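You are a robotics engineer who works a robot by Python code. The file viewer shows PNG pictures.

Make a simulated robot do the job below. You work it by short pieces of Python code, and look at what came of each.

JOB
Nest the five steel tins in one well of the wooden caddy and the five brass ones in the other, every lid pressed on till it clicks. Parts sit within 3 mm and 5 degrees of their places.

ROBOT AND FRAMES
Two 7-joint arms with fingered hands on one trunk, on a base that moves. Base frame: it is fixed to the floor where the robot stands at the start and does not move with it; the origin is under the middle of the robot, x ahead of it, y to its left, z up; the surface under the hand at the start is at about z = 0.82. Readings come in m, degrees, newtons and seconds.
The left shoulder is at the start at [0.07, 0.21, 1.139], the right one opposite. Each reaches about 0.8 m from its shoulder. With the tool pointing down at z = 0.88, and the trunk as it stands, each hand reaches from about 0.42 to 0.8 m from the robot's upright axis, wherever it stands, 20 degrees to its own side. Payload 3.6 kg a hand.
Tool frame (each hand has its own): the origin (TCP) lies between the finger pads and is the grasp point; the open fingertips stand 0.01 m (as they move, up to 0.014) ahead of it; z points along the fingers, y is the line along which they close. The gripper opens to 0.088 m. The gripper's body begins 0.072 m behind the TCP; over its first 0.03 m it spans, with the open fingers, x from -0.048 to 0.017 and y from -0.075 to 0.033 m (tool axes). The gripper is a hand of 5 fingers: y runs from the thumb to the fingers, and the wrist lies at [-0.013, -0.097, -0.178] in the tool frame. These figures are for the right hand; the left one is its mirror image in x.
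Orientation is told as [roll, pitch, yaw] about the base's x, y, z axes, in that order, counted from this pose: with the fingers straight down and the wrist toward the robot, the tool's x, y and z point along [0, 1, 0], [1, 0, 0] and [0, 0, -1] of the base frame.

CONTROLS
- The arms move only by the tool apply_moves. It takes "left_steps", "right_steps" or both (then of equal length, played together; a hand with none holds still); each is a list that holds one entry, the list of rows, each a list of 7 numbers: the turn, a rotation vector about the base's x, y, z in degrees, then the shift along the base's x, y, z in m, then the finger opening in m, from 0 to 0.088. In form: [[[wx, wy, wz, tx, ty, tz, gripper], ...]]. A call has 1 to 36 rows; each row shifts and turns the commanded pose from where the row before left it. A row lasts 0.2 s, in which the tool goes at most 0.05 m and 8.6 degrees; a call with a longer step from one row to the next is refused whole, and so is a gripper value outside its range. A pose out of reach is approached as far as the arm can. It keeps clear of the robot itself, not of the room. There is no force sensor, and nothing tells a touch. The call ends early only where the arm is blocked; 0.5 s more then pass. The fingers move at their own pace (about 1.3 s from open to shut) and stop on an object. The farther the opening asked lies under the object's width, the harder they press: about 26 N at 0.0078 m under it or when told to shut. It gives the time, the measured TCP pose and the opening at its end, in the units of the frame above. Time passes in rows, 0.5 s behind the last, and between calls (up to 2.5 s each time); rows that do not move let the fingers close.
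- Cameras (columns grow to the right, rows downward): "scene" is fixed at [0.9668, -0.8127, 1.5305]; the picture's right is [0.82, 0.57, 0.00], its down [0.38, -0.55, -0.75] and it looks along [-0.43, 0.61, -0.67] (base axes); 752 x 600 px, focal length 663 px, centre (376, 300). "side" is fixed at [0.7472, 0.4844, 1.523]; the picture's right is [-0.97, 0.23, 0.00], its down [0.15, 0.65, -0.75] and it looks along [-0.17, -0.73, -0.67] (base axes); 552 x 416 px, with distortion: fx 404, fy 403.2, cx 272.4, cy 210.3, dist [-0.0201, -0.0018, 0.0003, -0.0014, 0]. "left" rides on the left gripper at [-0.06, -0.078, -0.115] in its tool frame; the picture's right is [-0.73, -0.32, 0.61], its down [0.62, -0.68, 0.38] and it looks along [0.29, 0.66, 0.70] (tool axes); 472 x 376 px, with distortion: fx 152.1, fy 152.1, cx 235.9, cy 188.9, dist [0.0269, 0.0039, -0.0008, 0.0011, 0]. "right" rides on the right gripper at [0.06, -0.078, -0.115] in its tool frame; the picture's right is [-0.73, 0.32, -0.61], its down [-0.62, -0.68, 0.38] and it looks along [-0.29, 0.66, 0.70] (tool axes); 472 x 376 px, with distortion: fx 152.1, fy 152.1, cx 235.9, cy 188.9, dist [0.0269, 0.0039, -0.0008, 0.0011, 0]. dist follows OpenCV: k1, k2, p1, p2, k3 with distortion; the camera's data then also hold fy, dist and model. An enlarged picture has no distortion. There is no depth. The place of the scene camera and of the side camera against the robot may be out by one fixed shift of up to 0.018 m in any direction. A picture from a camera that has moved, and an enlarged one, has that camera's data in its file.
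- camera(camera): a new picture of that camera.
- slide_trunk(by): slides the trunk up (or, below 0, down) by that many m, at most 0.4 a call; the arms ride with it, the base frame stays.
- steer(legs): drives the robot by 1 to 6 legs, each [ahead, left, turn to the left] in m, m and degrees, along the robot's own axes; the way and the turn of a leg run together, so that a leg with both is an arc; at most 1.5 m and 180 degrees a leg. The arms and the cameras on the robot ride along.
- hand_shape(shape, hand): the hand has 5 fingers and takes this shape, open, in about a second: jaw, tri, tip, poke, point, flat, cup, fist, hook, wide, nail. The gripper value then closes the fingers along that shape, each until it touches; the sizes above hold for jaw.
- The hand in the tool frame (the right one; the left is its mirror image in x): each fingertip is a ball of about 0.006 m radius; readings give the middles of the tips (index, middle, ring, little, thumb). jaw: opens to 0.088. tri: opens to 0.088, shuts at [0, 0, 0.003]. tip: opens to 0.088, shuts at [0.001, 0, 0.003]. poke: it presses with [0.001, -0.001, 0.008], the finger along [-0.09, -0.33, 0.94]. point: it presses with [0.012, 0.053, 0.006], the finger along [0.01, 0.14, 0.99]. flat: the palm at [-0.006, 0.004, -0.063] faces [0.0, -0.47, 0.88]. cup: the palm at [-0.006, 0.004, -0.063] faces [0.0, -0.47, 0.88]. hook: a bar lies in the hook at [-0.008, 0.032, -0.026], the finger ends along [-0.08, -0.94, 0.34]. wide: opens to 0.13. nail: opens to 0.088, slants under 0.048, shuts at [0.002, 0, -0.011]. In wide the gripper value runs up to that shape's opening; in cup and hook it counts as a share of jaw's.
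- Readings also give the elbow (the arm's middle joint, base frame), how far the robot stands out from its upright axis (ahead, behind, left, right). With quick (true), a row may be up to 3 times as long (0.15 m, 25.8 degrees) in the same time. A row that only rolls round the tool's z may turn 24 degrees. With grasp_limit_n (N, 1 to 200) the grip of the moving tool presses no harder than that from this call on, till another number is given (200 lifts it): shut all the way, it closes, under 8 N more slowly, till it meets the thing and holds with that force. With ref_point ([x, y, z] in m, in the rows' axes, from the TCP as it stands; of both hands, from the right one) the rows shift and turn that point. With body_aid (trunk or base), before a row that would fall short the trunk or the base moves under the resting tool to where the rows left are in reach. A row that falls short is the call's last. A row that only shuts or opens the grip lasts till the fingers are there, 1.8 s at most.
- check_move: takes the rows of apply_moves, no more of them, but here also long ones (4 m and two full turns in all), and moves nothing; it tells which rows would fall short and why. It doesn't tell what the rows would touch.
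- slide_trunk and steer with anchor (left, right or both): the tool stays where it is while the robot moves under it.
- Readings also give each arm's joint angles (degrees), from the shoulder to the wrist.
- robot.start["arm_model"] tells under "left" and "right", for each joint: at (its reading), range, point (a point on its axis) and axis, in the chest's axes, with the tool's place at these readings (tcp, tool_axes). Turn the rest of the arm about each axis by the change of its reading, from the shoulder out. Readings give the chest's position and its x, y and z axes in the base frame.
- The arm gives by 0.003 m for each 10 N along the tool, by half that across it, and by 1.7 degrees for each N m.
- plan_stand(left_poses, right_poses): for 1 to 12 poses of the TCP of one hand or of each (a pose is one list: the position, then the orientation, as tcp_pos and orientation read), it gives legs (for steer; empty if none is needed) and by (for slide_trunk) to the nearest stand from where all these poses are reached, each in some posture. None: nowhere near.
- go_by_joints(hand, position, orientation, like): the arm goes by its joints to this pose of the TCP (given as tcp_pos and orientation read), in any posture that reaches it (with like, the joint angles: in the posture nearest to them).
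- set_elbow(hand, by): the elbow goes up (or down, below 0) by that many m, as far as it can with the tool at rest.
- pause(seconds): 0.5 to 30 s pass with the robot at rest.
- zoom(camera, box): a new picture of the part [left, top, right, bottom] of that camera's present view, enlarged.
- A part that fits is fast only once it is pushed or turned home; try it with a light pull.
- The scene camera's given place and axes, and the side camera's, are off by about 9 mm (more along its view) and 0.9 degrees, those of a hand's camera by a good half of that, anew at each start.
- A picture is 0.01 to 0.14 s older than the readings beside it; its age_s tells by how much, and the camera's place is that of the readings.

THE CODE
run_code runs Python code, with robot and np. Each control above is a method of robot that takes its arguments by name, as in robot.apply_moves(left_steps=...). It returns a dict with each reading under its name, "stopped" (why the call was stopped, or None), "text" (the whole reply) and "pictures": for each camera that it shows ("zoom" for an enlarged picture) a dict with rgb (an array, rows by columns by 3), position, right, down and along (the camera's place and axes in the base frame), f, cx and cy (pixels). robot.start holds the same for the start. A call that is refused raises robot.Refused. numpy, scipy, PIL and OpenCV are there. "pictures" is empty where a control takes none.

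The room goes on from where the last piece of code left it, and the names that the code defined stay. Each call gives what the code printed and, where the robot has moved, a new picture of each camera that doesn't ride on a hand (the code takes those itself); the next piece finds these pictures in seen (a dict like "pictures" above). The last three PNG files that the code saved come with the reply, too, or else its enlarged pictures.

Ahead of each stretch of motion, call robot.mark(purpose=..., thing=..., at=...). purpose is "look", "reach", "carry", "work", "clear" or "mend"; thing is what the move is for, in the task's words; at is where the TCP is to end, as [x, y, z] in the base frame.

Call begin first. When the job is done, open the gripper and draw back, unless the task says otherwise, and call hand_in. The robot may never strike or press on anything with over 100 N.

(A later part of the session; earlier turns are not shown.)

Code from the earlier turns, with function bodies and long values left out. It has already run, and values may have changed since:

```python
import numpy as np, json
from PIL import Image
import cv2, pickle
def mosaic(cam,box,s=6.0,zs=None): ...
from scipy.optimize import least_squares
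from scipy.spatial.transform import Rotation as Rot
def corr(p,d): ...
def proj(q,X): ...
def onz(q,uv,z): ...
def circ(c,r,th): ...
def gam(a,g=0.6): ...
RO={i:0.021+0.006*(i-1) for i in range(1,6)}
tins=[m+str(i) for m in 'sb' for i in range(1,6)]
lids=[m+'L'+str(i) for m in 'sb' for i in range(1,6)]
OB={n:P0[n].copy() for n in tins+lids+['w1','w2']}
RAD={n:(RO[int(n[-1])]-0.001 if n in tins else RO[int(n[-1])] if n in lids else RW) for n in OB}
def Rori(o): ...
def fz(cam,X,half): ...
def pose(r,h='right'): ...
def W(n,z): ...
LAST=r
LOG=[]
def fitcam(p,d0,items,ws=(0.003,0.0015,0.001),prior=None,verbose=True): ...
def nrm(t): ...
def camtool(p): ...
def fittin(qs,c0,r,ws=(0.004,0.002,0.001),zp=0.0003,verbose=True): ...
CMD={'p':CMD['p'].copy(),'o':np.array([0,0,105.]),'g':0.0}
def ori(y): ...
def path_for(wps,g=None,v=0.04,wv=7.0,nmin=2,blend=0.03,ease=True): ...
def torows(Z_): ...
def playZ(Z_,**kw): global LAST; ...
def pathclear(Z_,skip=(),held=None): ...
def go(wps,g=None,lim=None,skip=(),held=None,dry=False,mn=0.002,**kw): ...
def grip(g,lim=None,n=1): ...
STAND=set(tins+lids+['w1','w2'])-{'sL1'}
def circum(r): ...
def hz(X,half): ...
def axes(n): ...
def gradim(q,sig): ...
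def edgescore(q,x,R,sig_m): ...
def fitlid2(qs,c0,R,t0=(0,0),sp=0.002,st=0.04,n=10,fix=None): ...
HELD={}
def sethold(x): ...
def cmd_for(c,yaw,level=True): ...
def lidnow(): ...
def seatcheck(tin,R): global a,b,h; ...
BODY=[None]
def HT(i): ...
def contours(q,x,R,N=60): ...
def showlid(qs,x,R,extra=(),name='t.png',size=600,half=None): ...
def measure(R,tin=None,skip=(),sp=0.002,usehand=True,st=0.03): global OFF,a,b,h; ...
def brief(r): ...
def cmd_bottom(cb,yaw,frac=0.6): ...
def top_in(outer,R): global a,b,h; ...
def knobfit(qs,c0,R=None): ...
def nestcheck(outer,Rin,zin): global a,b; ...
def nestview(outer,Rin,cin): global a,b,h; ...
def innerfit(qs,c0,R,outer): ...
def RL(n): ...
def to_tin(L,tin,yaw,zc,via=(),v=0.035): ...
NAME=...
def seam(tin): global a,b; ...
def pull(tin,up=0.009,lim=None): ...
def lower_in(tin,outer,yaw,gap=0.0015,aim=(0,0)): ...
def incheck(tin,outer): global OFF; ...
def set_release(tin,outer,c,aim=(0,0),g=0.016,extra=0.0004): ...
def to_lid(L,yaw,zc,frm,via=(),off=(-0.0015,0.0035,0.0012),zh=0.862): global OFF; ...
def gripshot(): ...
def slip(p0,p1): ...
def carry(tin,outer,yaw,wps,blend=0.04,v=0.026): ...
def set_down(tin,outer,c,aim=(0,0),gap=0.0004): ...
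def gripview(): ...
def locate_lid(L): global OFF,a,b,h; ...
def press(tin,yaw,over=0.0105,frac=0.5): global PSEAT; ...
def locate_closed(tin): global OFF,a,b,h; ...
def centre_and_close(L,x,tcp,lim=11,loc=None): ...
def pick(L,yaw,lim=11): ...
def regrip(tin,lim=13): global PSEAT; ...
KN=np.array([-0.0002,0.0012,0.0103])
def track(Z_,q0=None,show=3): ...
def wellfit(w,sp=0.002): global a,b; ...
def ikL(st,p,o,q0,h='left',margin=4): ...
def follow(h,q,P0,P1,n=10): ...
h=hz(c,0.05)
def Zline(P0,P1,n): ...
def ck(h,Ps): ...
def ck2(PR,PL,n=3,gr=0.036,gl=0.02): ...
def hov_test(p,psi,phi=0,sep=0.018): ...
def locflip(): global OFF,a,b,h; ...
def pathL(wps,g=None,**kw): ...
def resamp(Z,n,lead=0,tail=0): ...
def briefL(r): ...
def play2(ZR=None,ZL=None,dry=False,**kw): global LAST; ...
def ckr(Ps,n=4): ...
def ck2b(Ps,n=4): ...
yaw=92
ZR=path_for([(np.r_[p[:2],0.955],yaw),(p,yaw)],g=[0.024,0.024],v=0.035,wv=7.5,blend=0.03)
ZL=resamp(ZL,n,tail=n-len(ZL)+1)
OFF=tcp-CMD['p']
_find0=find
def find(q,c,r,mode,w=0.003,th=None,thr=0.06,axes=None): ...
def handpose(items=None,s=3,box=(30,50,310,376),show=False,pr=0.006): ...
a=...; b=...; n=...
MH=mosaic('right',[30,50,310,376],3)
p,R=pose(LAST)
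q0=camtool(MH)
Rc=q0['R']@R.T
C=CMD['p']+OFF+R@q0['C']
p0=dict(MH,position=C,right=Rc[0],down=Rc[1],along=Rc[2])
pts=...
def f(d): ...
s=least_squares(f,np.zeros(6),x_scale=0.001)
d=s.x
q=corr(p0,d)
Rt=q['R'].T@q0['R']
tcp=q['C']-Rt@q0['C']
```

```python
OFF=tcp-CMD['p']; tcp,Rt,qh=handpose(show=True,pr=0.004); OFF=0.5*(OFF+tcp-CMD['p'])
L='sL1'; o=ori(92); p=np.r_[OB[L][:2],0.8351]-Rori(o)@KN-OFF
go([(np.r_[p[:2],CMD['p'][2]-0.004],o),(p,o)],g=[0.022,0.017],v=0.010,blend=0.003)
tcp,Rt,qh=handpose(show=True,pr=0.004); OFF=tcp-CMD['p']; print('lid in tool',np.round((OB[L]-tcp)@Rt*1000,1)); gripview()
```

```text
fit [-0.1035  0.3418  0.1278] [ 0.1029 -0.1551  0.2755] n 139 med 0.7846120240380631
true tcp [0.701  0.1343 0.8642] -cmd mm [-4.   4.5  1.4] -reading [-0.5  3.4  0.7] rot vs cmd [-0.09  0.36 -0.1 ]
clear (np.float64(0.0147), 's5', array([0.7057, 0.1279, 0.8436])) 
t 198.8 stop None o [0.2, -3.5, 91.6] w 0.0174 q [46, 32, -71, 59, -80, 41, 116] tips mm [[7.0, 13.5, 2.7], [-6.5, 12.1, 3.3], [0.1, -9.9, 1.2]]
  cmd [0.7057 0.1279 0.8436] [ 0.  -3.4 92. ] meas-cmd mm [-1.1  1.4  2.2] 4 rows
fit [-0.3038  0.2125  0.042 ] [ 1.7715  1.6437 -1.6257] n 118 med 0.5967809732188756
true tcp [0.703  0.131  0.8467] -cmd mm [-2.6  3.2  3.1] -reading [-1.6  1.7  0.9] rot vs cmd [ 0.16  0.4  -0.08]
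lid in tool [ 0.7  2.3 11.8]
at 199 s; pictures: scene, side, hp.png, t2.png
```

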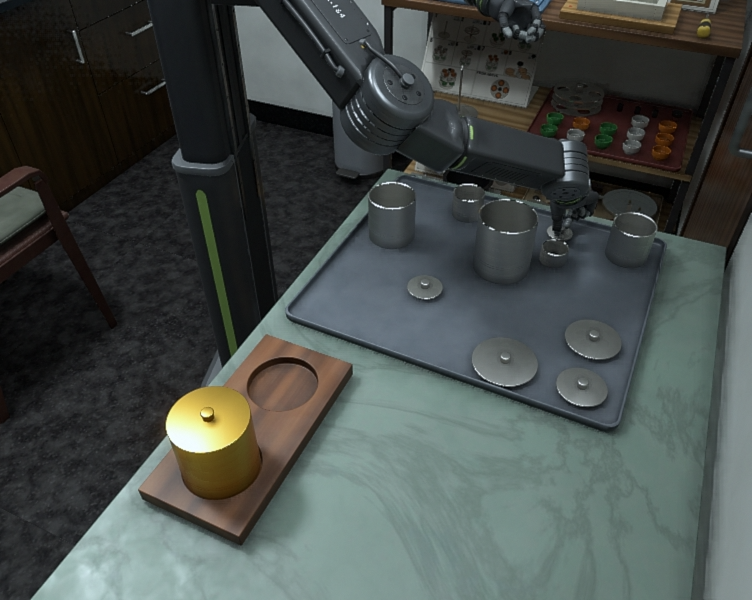

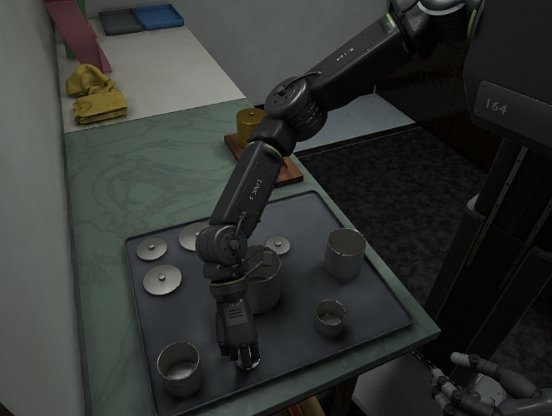

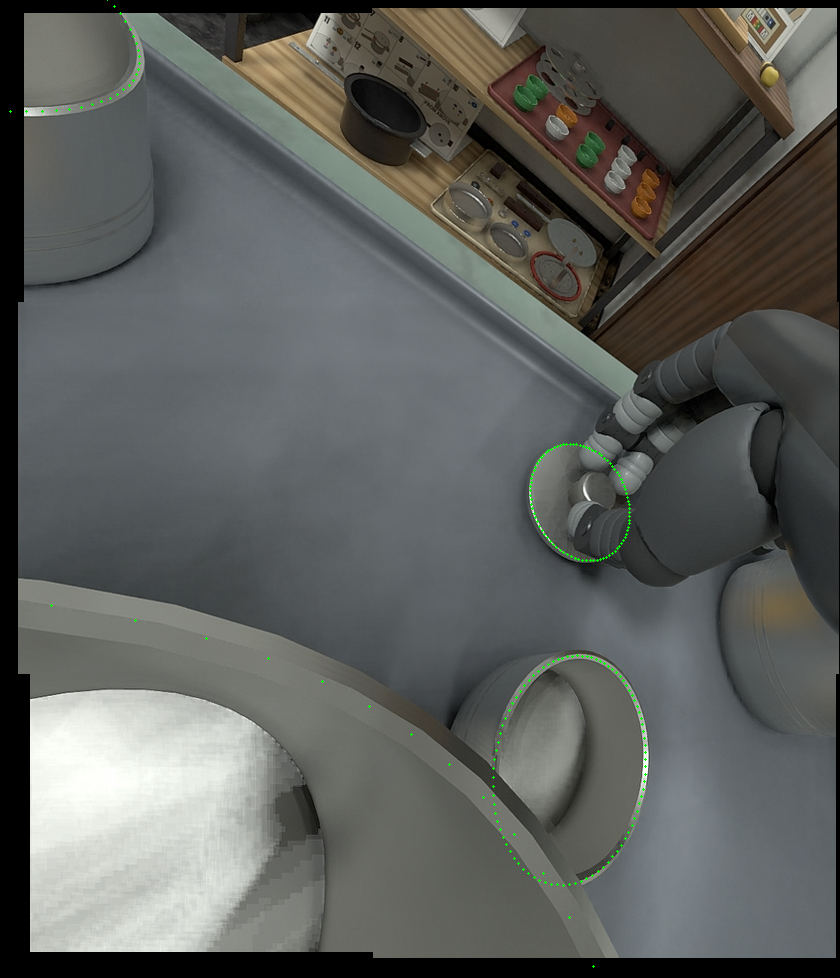

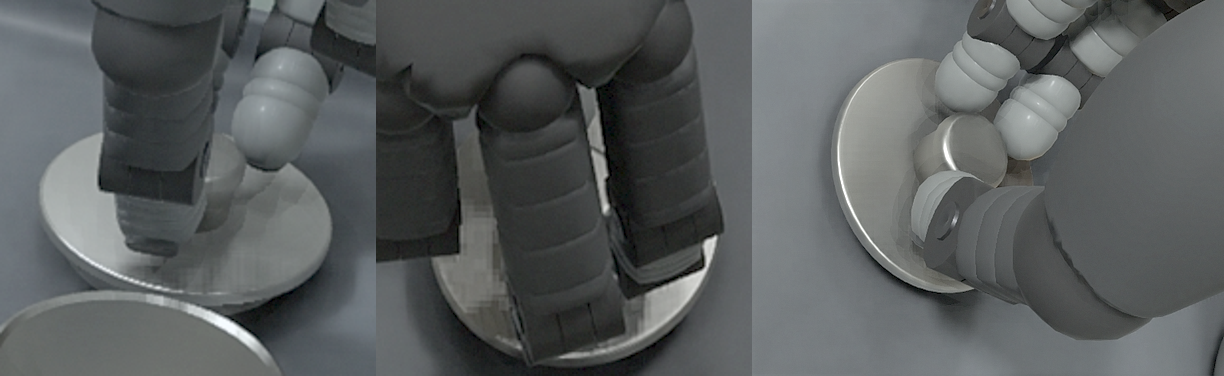

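```python
x,tcp=locate_lid('sL1'); showlid([a,b,h],x,RL('sL1'),half=0.032,size=450)
# lid in the tool from the hand camera alone (level, known radius)
hh=hz(OB['sL1'],0.04); x1=fitlid2([hh],OB['sL1'],RL('sL1'),sp=0.003,st=0.003,n=5); print('hand only, in tool',np.round((x1[:3]-CMD['p']-OFF)@Rori(CMD['o'])*1000,1))
print([ (np.round(np.array(r_['right_fingertips'])[[0,1,4]]*1000,1).tolist(),r_['right_width']) for c_,r_ in LOG if abs(c_['g']-0.017)<1e-4][-6:])
```

```text
fit [-0.2902  0.3648  0.0797] [0.805  0.827  0.0239] n 92 med 0.45552258389353095
true tcp [0.703  0.131  0.8465] -cmd mm [-2.7  3.2  2.9] -reading [-1.6  1.7  0.7] rot vs cmd [ 0.04  0.47 -0.  ]
lid [0.7022 0.1339 0.835 ] tilt deg [ 0.3 -0.1] scores [np.float64(0.66), np.float64(0.51), np.float64(0.46)] runner-up d mm [np.float64(0.1), np.float64(0.1), np.float64(0.3)]
lid moved [-0.  -0.2 -0.5] in tool [ 0.7  2.1 11.7]
lid [0.7018 0.1335 0.8351] tilt deg [0.1 0.1] scores [np.float64(0.56)] runner-up d mm [np.float64(0.0), np.float64(0.2), np.float64(1.6)]
hand only, in tool [ 1.2  1.8 11.6]
[([[6.8, 13.9, 3.0], [-7.3, 14.7, 3.7], [0.4, -14.9, 2.1]], 0.0165), ([[6.8, 13.9, 3.0], [-7.3, 14.7, 3.7], [-1.8, -15.0, 2.0]], 0.0167), ([[7.0, 13.5, 2.7], [-6.5, 12.1, 3.3], [0.1, -9.9, 1.2]], 0.0174)]
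at 199 s; pictures: t.png
```

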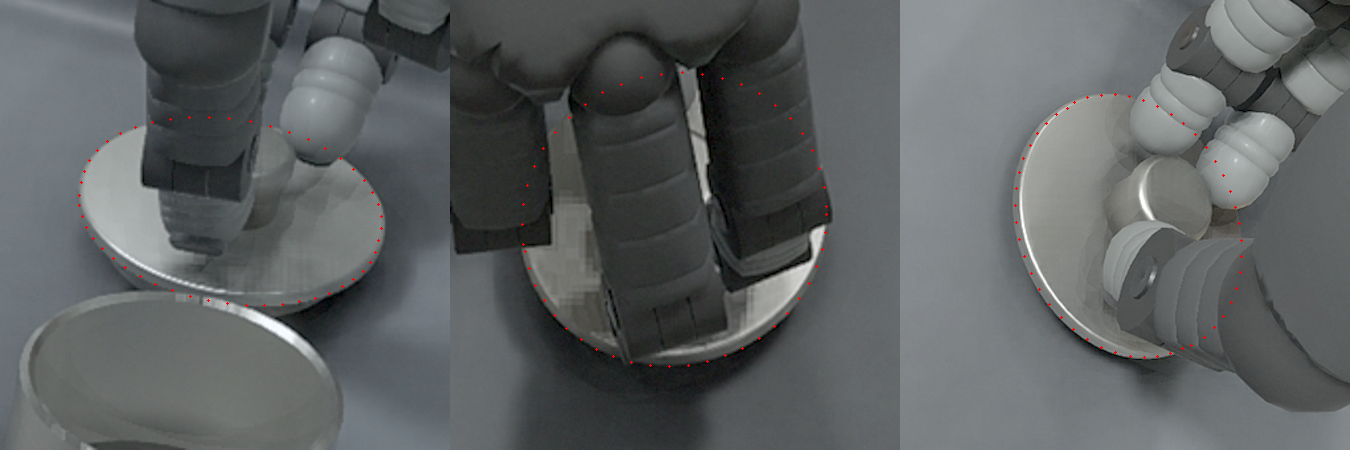

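```python
grip(0.021,lim=10)
x,tcp=locate_lid('sL1'); showlid([a,b,h],x,RL('sL1'),half=0.032,size=400)
```

```text
t 199.4 stop None o [0.2, -3.5, 91.6] w 0.0211 q [46, 32, -71, 59, -80, 41, 116] tips mm [[7.3, 15.6, 2.2], [-7.6, 16.3, 3.1], [0.1, -16.7, 1.6]]
  cmd [0.7057 0.1279 0.8436] [ 0.  -3.4 92. ] meas-cmd mm [-1.1  1.6  2.3] 1 rows
fit [-0.3431  0.3444  0.0594] [ 1.0558  0.7597 -0.0375] n 95 med 0.5672158658627808
true tcp [0.703  0.1313 0.8466] -cmd mm [-2.6  3.4  3. ] -reading [-1.6  1.8  0.7] rot vs cmd [0.1  0.49 0.01]
lid [0.7021 0.1339 0.8351] tilt deg [-0.  -0.1] scores [np.float64(0.67), np.float64(0.43), np.float64(0.35)] runner-up d mm [np.float64(0.1), np.float64(0.1), np.float64(2.4)]
lid moved [-0.   0.  -0.4] in tool [ 0.7  1.9 11.7]
at 199 s; pictures: scene, side, t.png
```

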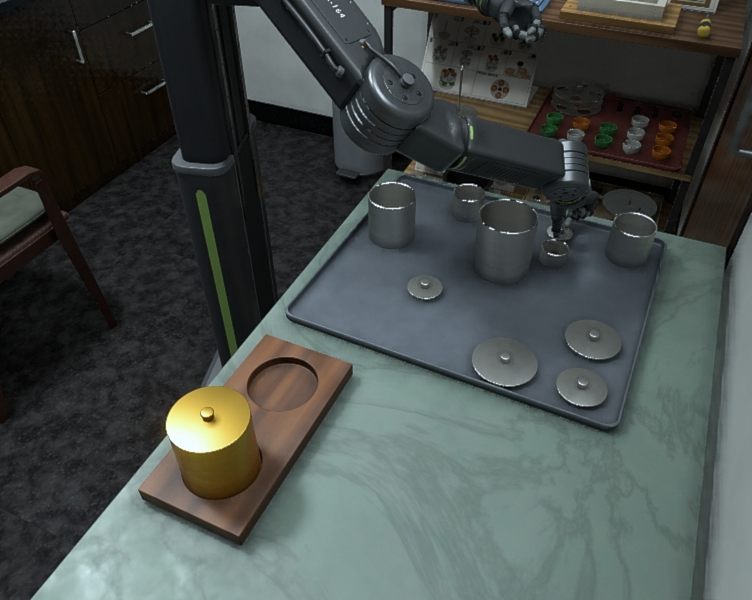

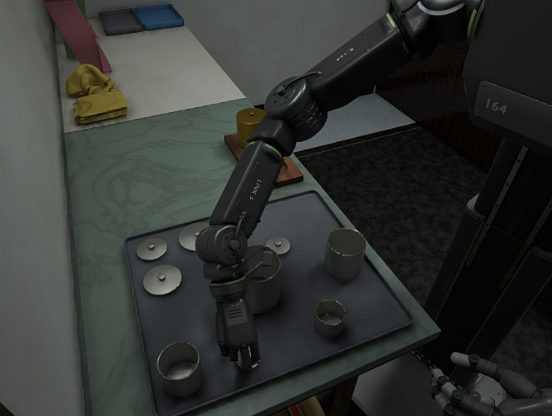

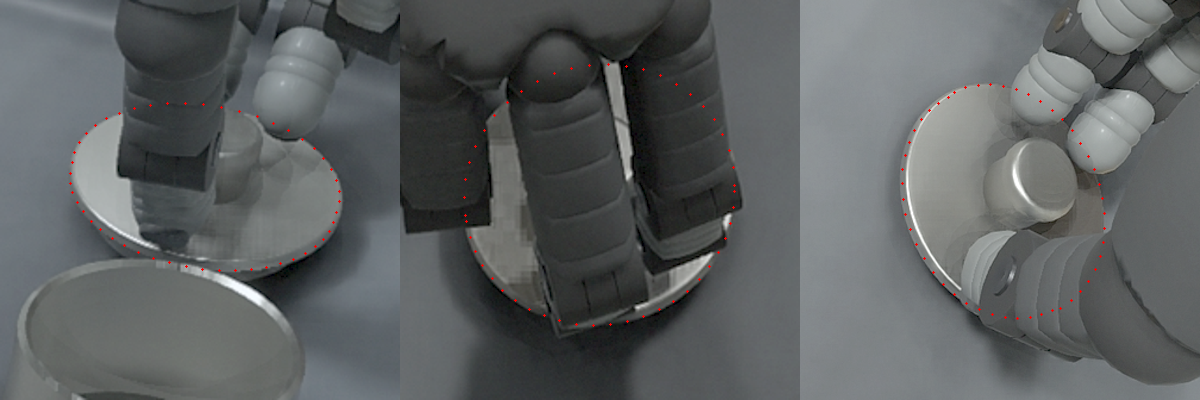

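```python
centre_and_close('sL1',x,tcp,lim=10); BODY[0]=None
```

```text
err tool mm [1.  0.7 1.4]
t 200.1 stop None o [0.2, -3.5, 91.6] w 0.0211 q [46, 32, -71, 59, -80, 40, 116] tips mm [[7.3, 15.6, 2.2], [-7.6, 16.3, 3.1], [0.1, -16.7, 1.6]]
  cmd [0.7046 0.1287 0.8423] [ 0.  -3.4 92. ] meas-cmd mm [-1.7  0.2  2.3] 2 rows
fit [-0.3347  0.5098  0.0491] [ 0.5639  1.4517 -0.3092] n 89 med 0.5814314053780798
true tcp [0.7017 0.1313 0.8447] -cmd mm [-2.9  2.6  2.4] -reading [-1.2  2.4  0.1] rot vs cmd [-0.01  0.6   0.07]
lid [0.7023 0.1343 0.8353] tilt deg [0.1 0.1] scores [np.float64(0.67), np.float64(0.4), np.float64(0.27)] runner-up d mm [np.float64(0.1), np.float64(0.1), np.float64(2.5)]
lid moved [ 0.2  0.5 -0.2] in tool [-0.8  2.4  9.6]
err tool mm [-0.5  1.2 -0.7]
t 201.1 stop None o [0.2, -3.4, 91.6] w 0.0073 q [46, 32, -71, 59, -80, 40, 116] tips mm [[7.6, 10.3, 4.3], [-7.8, 13.2, 3.3], [-0.6, -10.9, 2.7]]
  cmd [0.7046 0.1287 0.8423] [ 0.  -3.4 92. ] meas-cmd mm [-1.9  0.7  1.2] 1 rows
circum (array([-2. ,  1.8]), np.float64(12.8))
at 201 s; pictures: scene, side, t2.png
```

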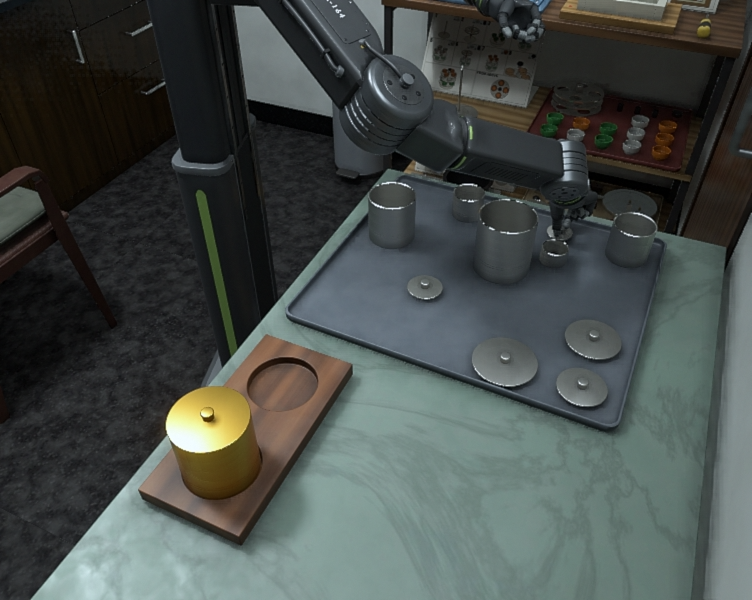

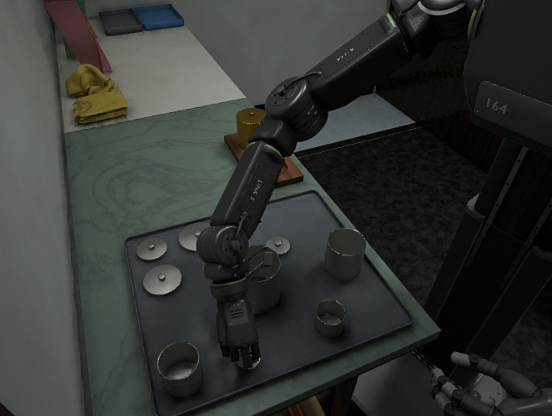

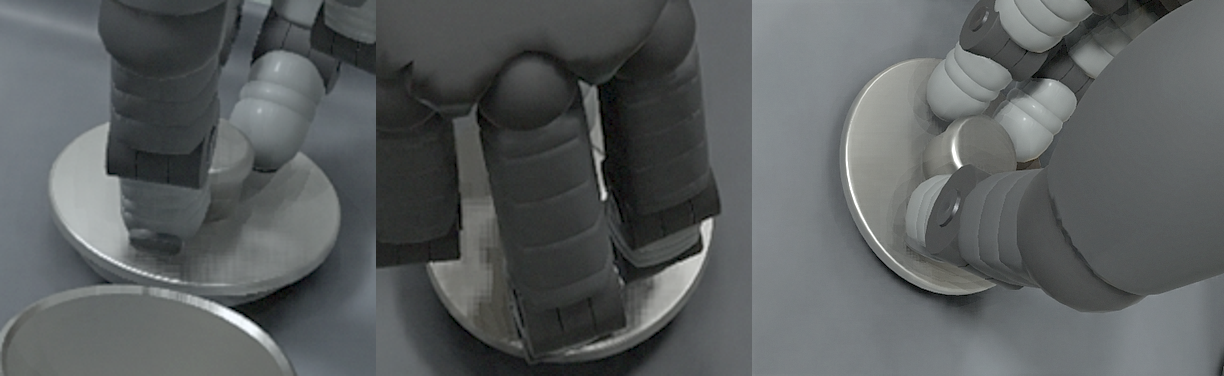

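```python
robot.mark(purpose='carry',thing=NAME['sL1']+' onto its tin',at=[float(v) for v in W('s1',0.868)])
playZ(path_for([(CMD['p']+[0,0,0.012],CMD['o'])],v=0.004)); print(circum(LAST))
x=measure(RL('sL1'),None); gripview()
```

```text
t 202.7 stop None o [0.2, -3.5, 91.7] w 0.0085 q [47, 34, -72, 62, -80, 41, 119] tips mm [[7.9, 9.4, 2.9], [-7.9, 12.0, 3.2], [0.4, -8.7, 1.7]]
  cmd [0.7046 0.1287 0.8543] [ 0.  -3.4 92. ] meas-cmd mm [-0.5  2.2  1.4] 6 rows
(array([-1.3,  2.6]), np.float64(11.5))
fit [-0.3453  0.4114 -0.0304] [0.8438 1.2814 1.0332] n 97 med 0.5609313899224141
true tcp [0.702  0.1318 0.8556] -cmd mm [-2.6  3.1  1.3] -reading [-2.1  0.9 -0.1] rot vs cmd [0.08 0.59 0.08]
lid [0.7029 0.1344 0.8471] tilt deg [-0.9  0.6] scores [np.float64(0.6), np.float64(0.53), np.float64(0.45)] runner-up d mm [np.float64(0.1), np.float64(0.1), np.float64(0.2)]
lid in tool mm [-1.   2.1  8.7] change [-0.8  0.9 -2.1]
at 203 s; pictures: scene, side, t.png, t2.png
```

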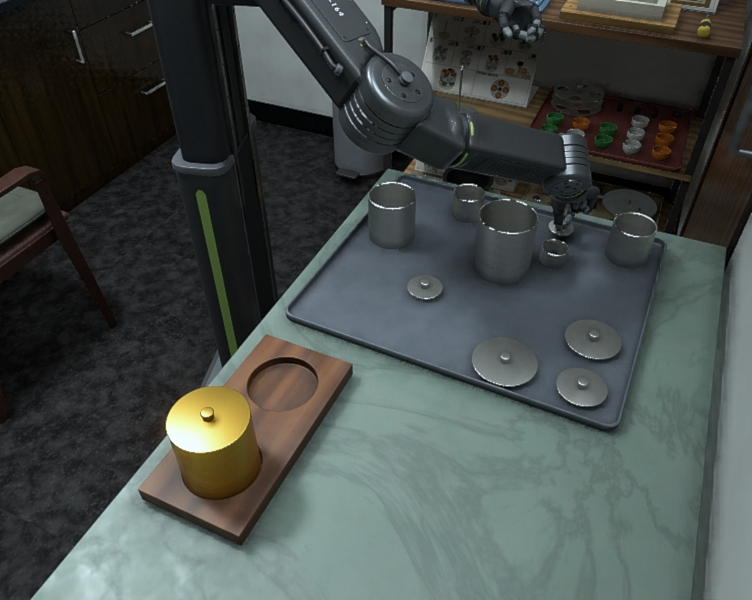

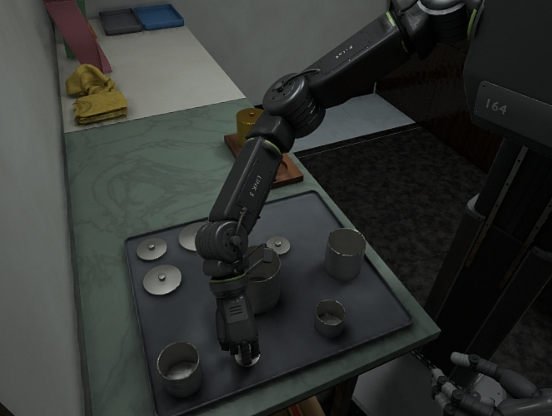

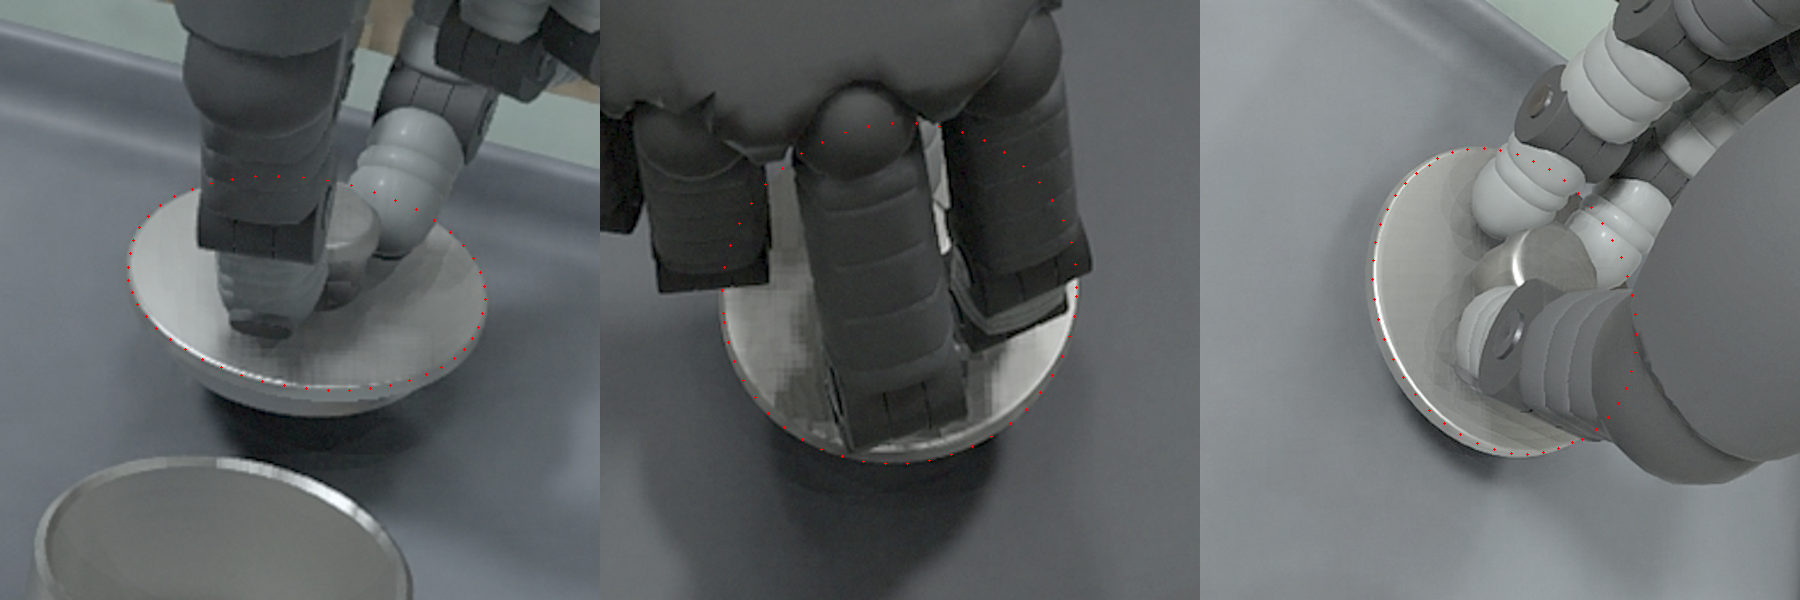

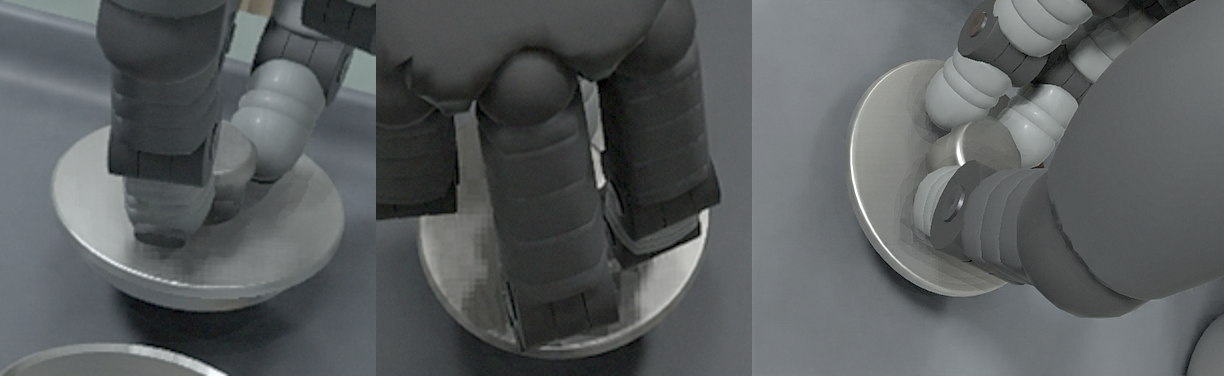

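```python
x=to_tin('sL1','s1',105,0.886,v=0.022)
```

```text
clear (np.float64(0.018), 's5', array([0.7231, 0.0566, 0.8752])) (np.float64(0.021), 's5', array([0.7231, 0.0566, 0.8752]))
t 204.6 stop None o [0.9, -4.3, 104.7] w 0.0085 q [48, 39, -67, 58, -70, 57, 96] tips mm [[7.9, 9.4, 2.9], [-7.9, 12.0, 3.2], [0.4, -8.7, 1.7]]
  cmd [0.7231 0.0566 0.8752] [  0.8783  -4.0298 105.    ] meas-cmd mm [-3.3  1.3  1.8] 7 rows
fit [ 0.03    0.0922 -0.0501] [-0.4621 -2.2651 -0.8858] n 146 med 0.5203702599422955
true tcp [0.7183 0.0598 0.8776] -cmd mm [-4.8  3.2  2.4] -reading [-1.5  1.9  0.6] rot vs cmd [ 0.17  0.16 -0.31]
lid [0.7187 0.0625 0.8684] tilt deg [ 1.9 -0.9] scores [np.float64(0.37), np.float64(0.53), np.float64(0.22)] runner-up d mm [np.float64(0.1), np.float64(0.1), np.float64(0.2)]
lid in tool mm [-1.2  1.9  9.4] change [-0.2 -0.2  0.7]
top - tin mm [-2.  -0.  13.4] bottom - tin [-2.3  0.1  5.4]
at 205 s; pictures: scene, side, t.png
```

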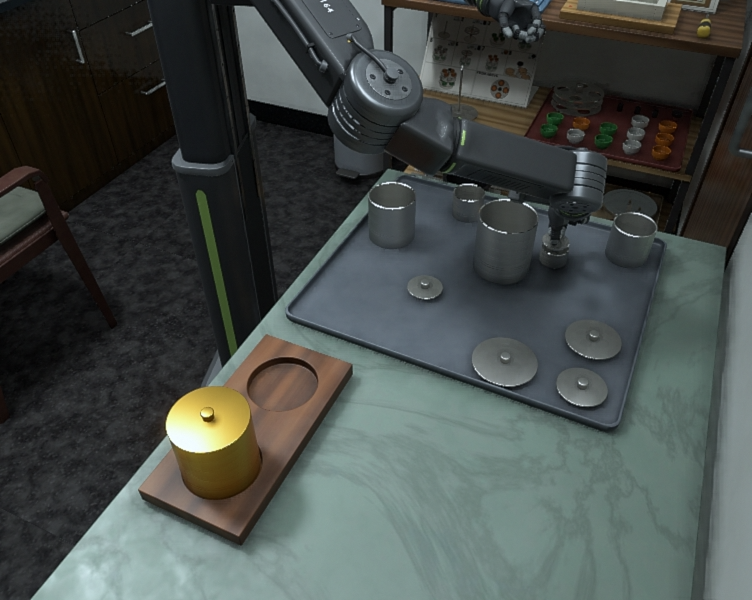

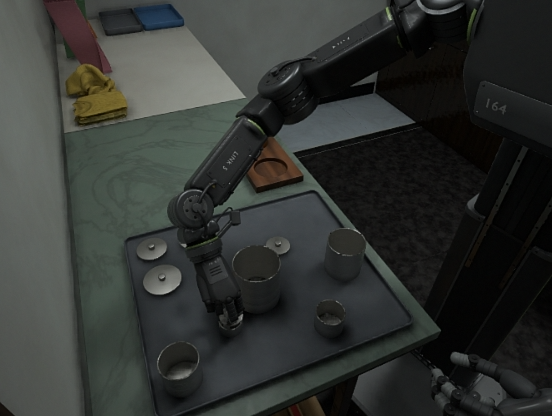

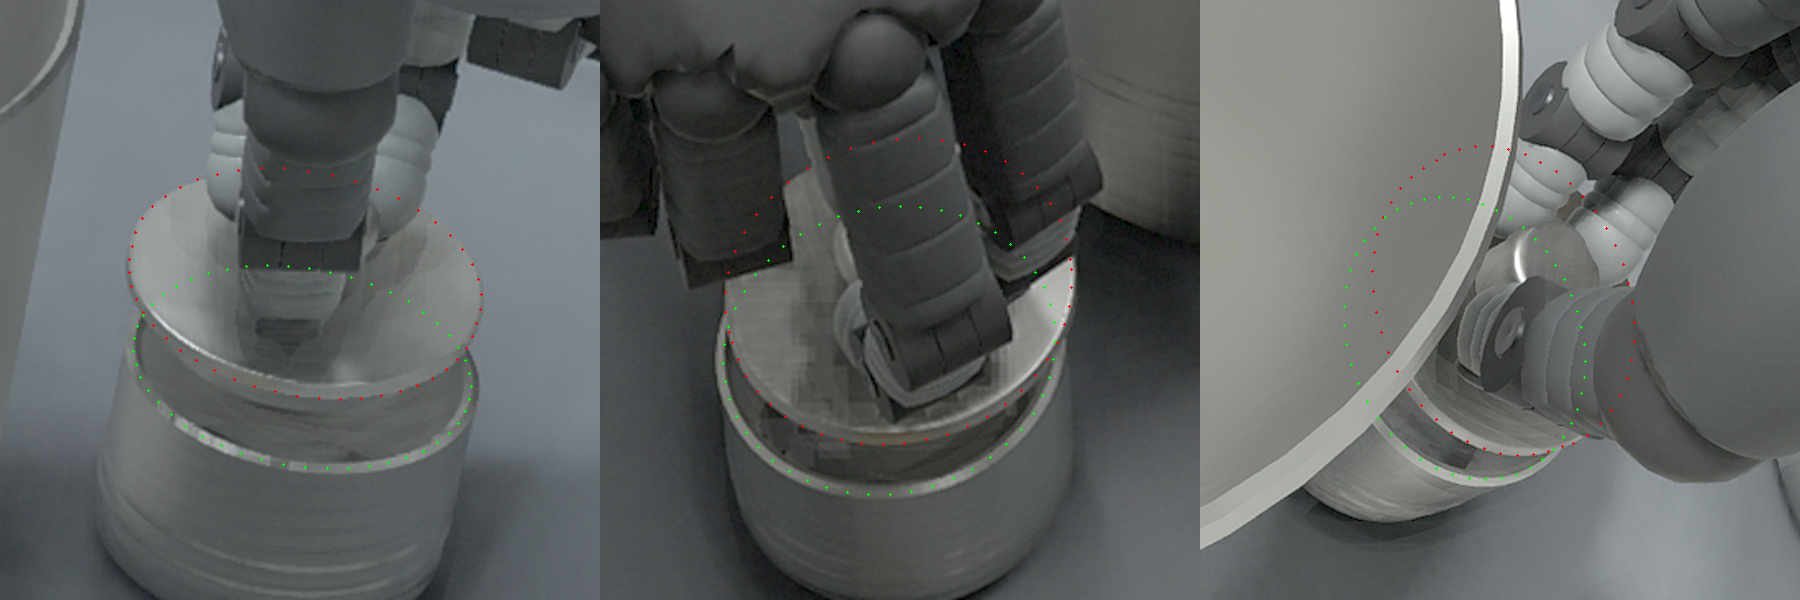

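```python
x=fitlid2([a,b],x[:3],RL('sL1'),t0=(0,0),sp=0.002,st=0.012,n=6); sethold(x); print(np.round(HELD['c']*1000,1),np.round((x[:3]-OB['s1'])*1000,1))
assert np.abs(np.degrees(x[3:])).max()<2.5
press('s1',105,frac=0.4)
```

```text
lid [0.7185 0.0623 0.8682] tilt deg [ 1.1 -0.5] scores [np.float64(0.37), np.float64(0.53)] runner-up d mm [np.float64(0.6), np.float64(0.6), np.float64(0.6)]
[-1.   1.8  9.5] [-2.2 -0.2 13.2]
t 206.4 stop None o [0.5, -3.6, 104.8] w 0.0085 q [48, 36, -66, 52, -70, 58, 93] tips mm [[7.9, 9.4, 2.9], [-7.5, 11.7, 3.4], [-1.3, -7.9, 2.4]]
  cmd [0.7253 0.0569 0.854 ] [  0.5205  -3.7222 105.    ] meas-cmd mm [-1.4  0.1  9.8] 9 rows
at 206 s; pictures: scene, side, t2.png
```

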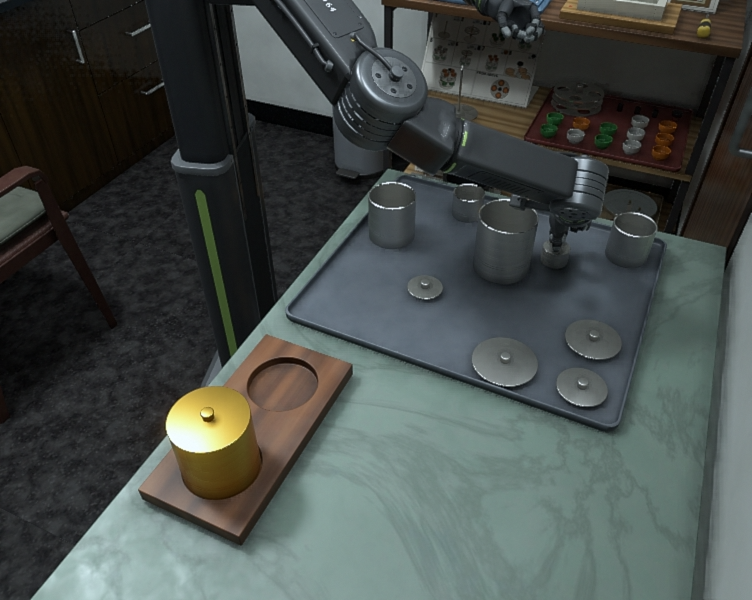

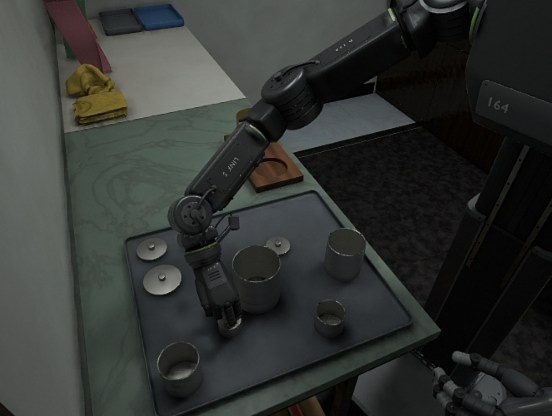

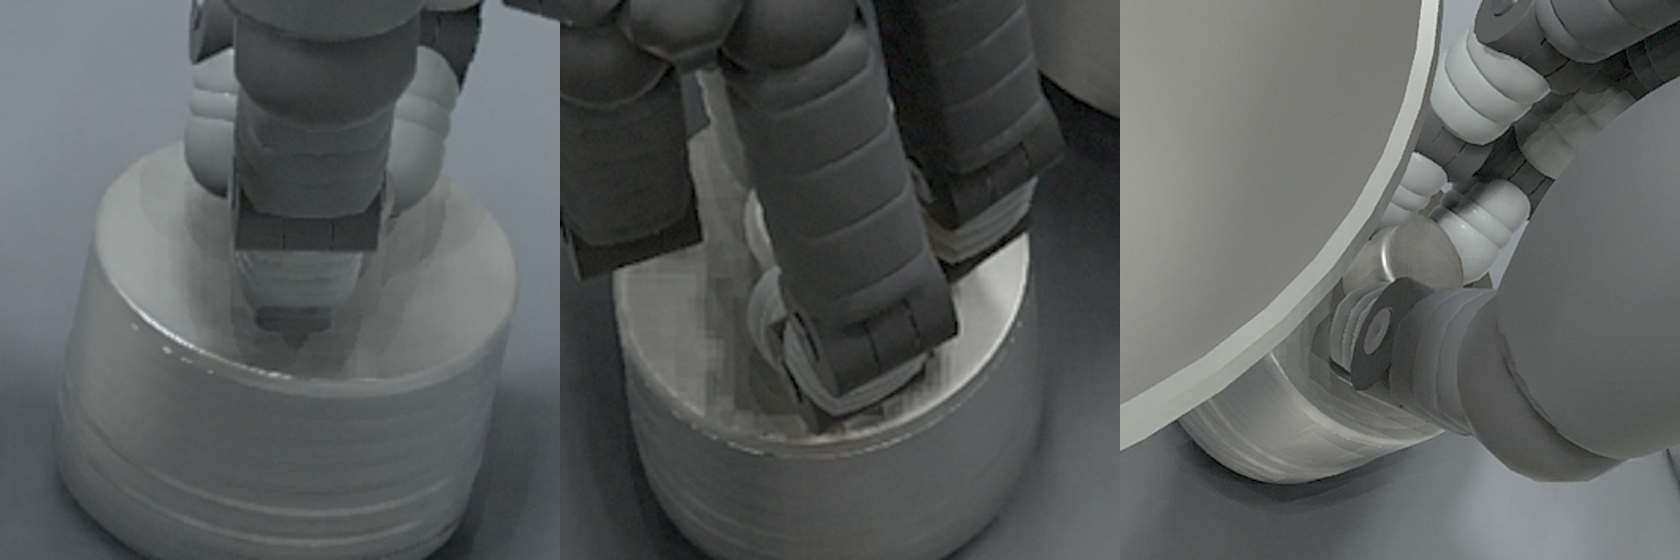

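```python
x=pull('s1',up=0.009,lim=11); print(circum(LAST)); seam('s1')
```

```text
t 208.0 stop None o [0.7, -3.7, 104.7] w 0.0088 q [48, 38, -67, 56, -70, 58, 95] tips mm [[7.9, 9.4, 2.9], [-8.2, 11.9, 3.4], [-1.3, -7.9, 2.4]]
  cmd [0.7253 0.0569 0.8735] [  0.5205  -3.7222 105.    ] meas-cmd mm [-0.5  1.1  1.2] 6 rows
fit [-0.0449  0.2093 -0.1034] [2.2843 2.748  0.3676] n 116 med 0.5075046793568733
true tcp [0.7236 0.0598 0.8756] -cmd mm [-1.7  3.   2.1] -reading [-1.2  1.8  0.9] rot vs cmd [-0.19  0.36 -0.24]
lid [0.7243 0.0634 0.8666] tilt deg [-0.4  0.1] scores [np.float64(0.84), np.float64(1.22), np.float64(0.66)] runner-up d mm [np.float64(0.1), np.float64(0.1), np.float64(0.2)]
lid in tool mm [-1.6  2.6  9.1] change [-0.7  0.9 -1. ]
(array([-1.3,  3.2]), np.float64(11.1))
at 208 s; pictures: scene, side, t.png, t2.png
```

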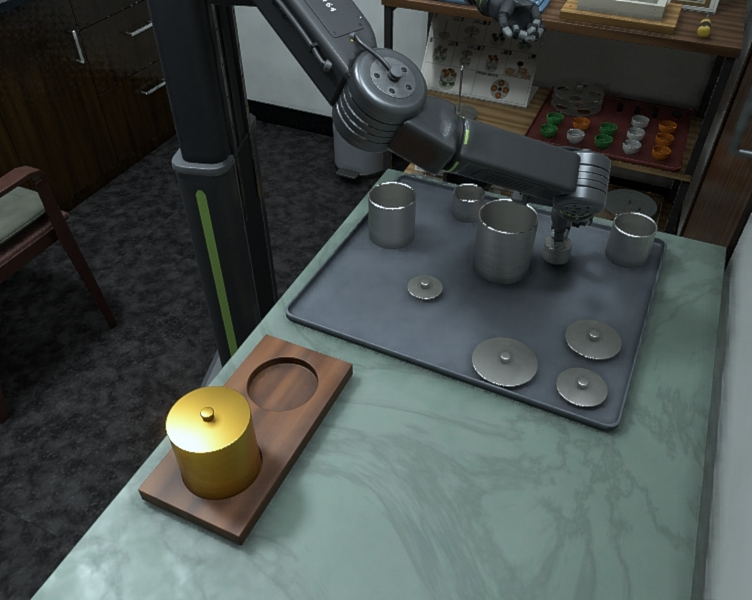

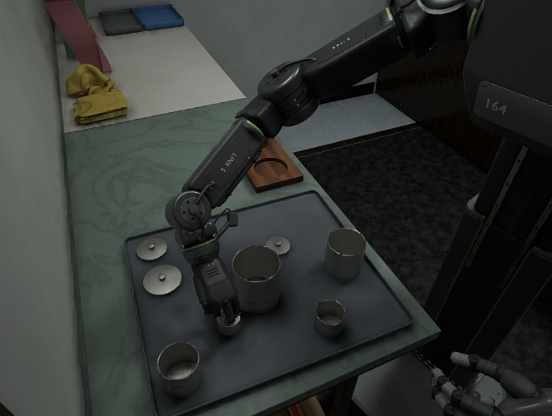

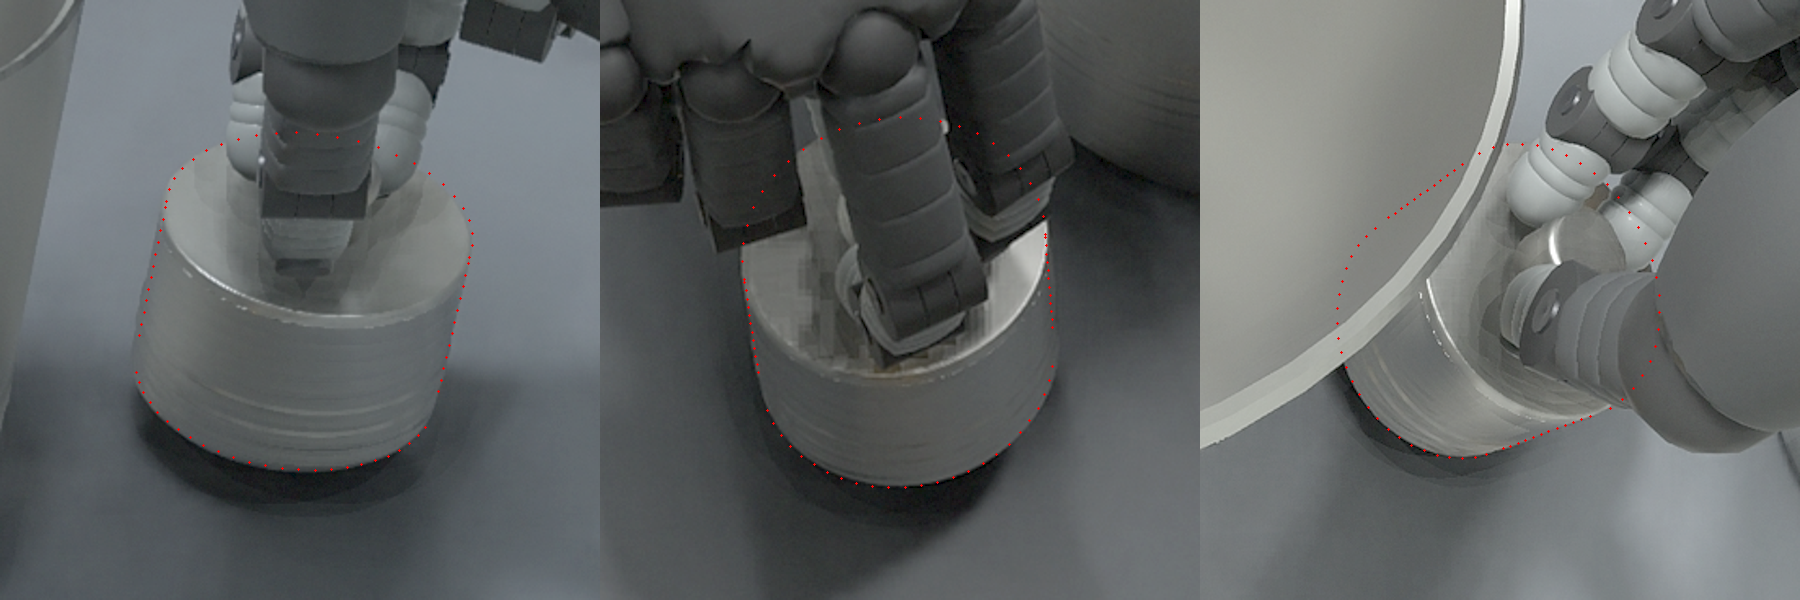

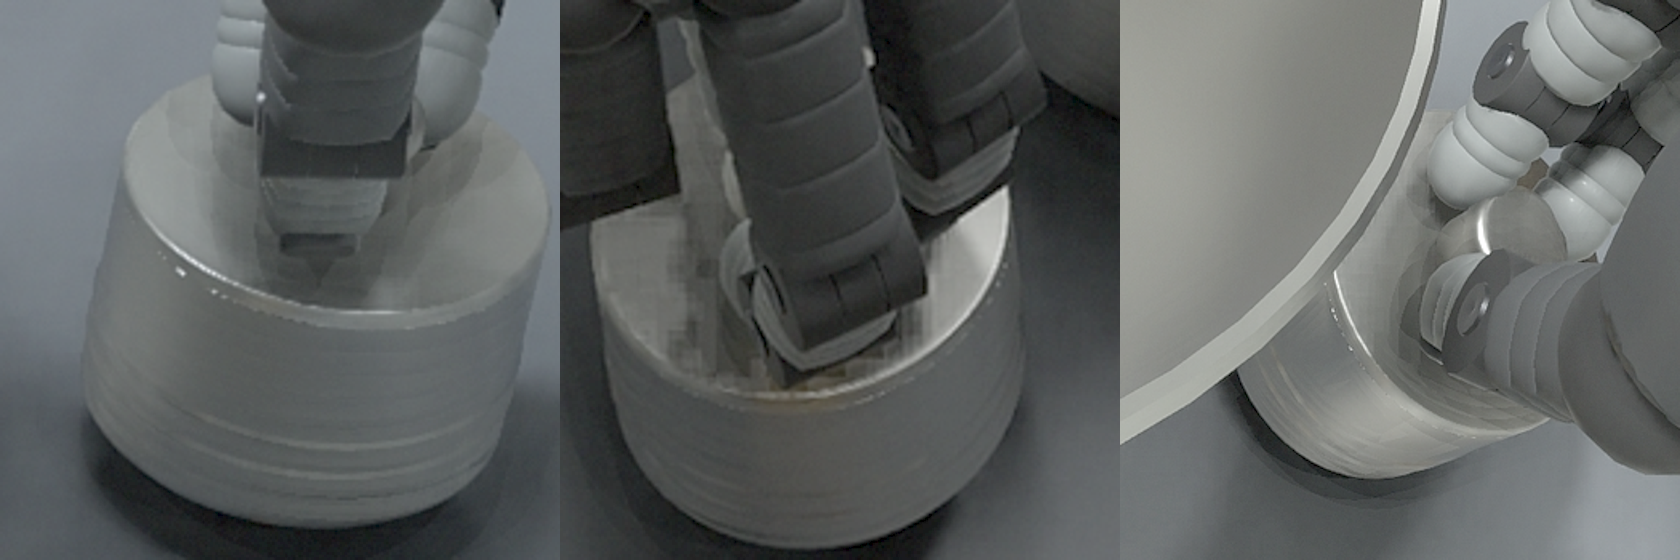

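```python
x=carry('s1','s2',105,lambda s,p,o:[(np.r_[s[0]-0.003,s[1]+0.008,0.922],CMD['o']),([0.655,0.108,0.93],o),(np.r_[p[:2],0.93],o)],blend=0.03,v=0.026)
```

```text
clear (np.float64(0.0203), 's5', array([0.7253, 0.0569, 0.8735])) (np.float64(0.0035), 's2', array([0.54  , 0.0951, 0.9157]))
t 210.9 stop None o [1.2, -3.8, 105.1] w 0.0075 q [43, 53, -78, 109, -100, 39, 144] tips mm [[7.9, 9.4, 2.9], [-8.2, 11.9, 3.4], [-1.3, -7.9, 2.4]]
  cmd [0.54   0.0951 0.9157] [  0.8934  -3.8764 105.    ] meas-cmd mm [-2.2 -0.9  0.3] 12 rows
(array([-1.3,  3.2]), np.float64(11.1))
fit [-0.146   0.1751  0.0955] [-0.6176  1.8325  1.7662] n 32 med 0.34929577838299114
true tcp [0.539  0.0982 0.9153] -cmd mm [-1.1  3.2 -0.4] -reading [ 1.2  4.  -0.7] rot vs cmd [-0.2   0.36  0.35]
lid [0.5389 0.0999 0.9087] tilt deg [ 2.  -1.7] scores [np.float64(1.18), np.float64(0.15), np.float64(0.77)] runner-up d mm [np.float64(0.1), np.float64(1.4), np.float64(0.8)]
lid in tool mm [-0.5  1.2  6.7] change [ 1.1 -1.4 -2.4]
top - tin mm [-0.  -1.6 35.3] bottom - tin [-1.  -0.8  6.9]
at 211 s; pictures: scene, side, t.png
```

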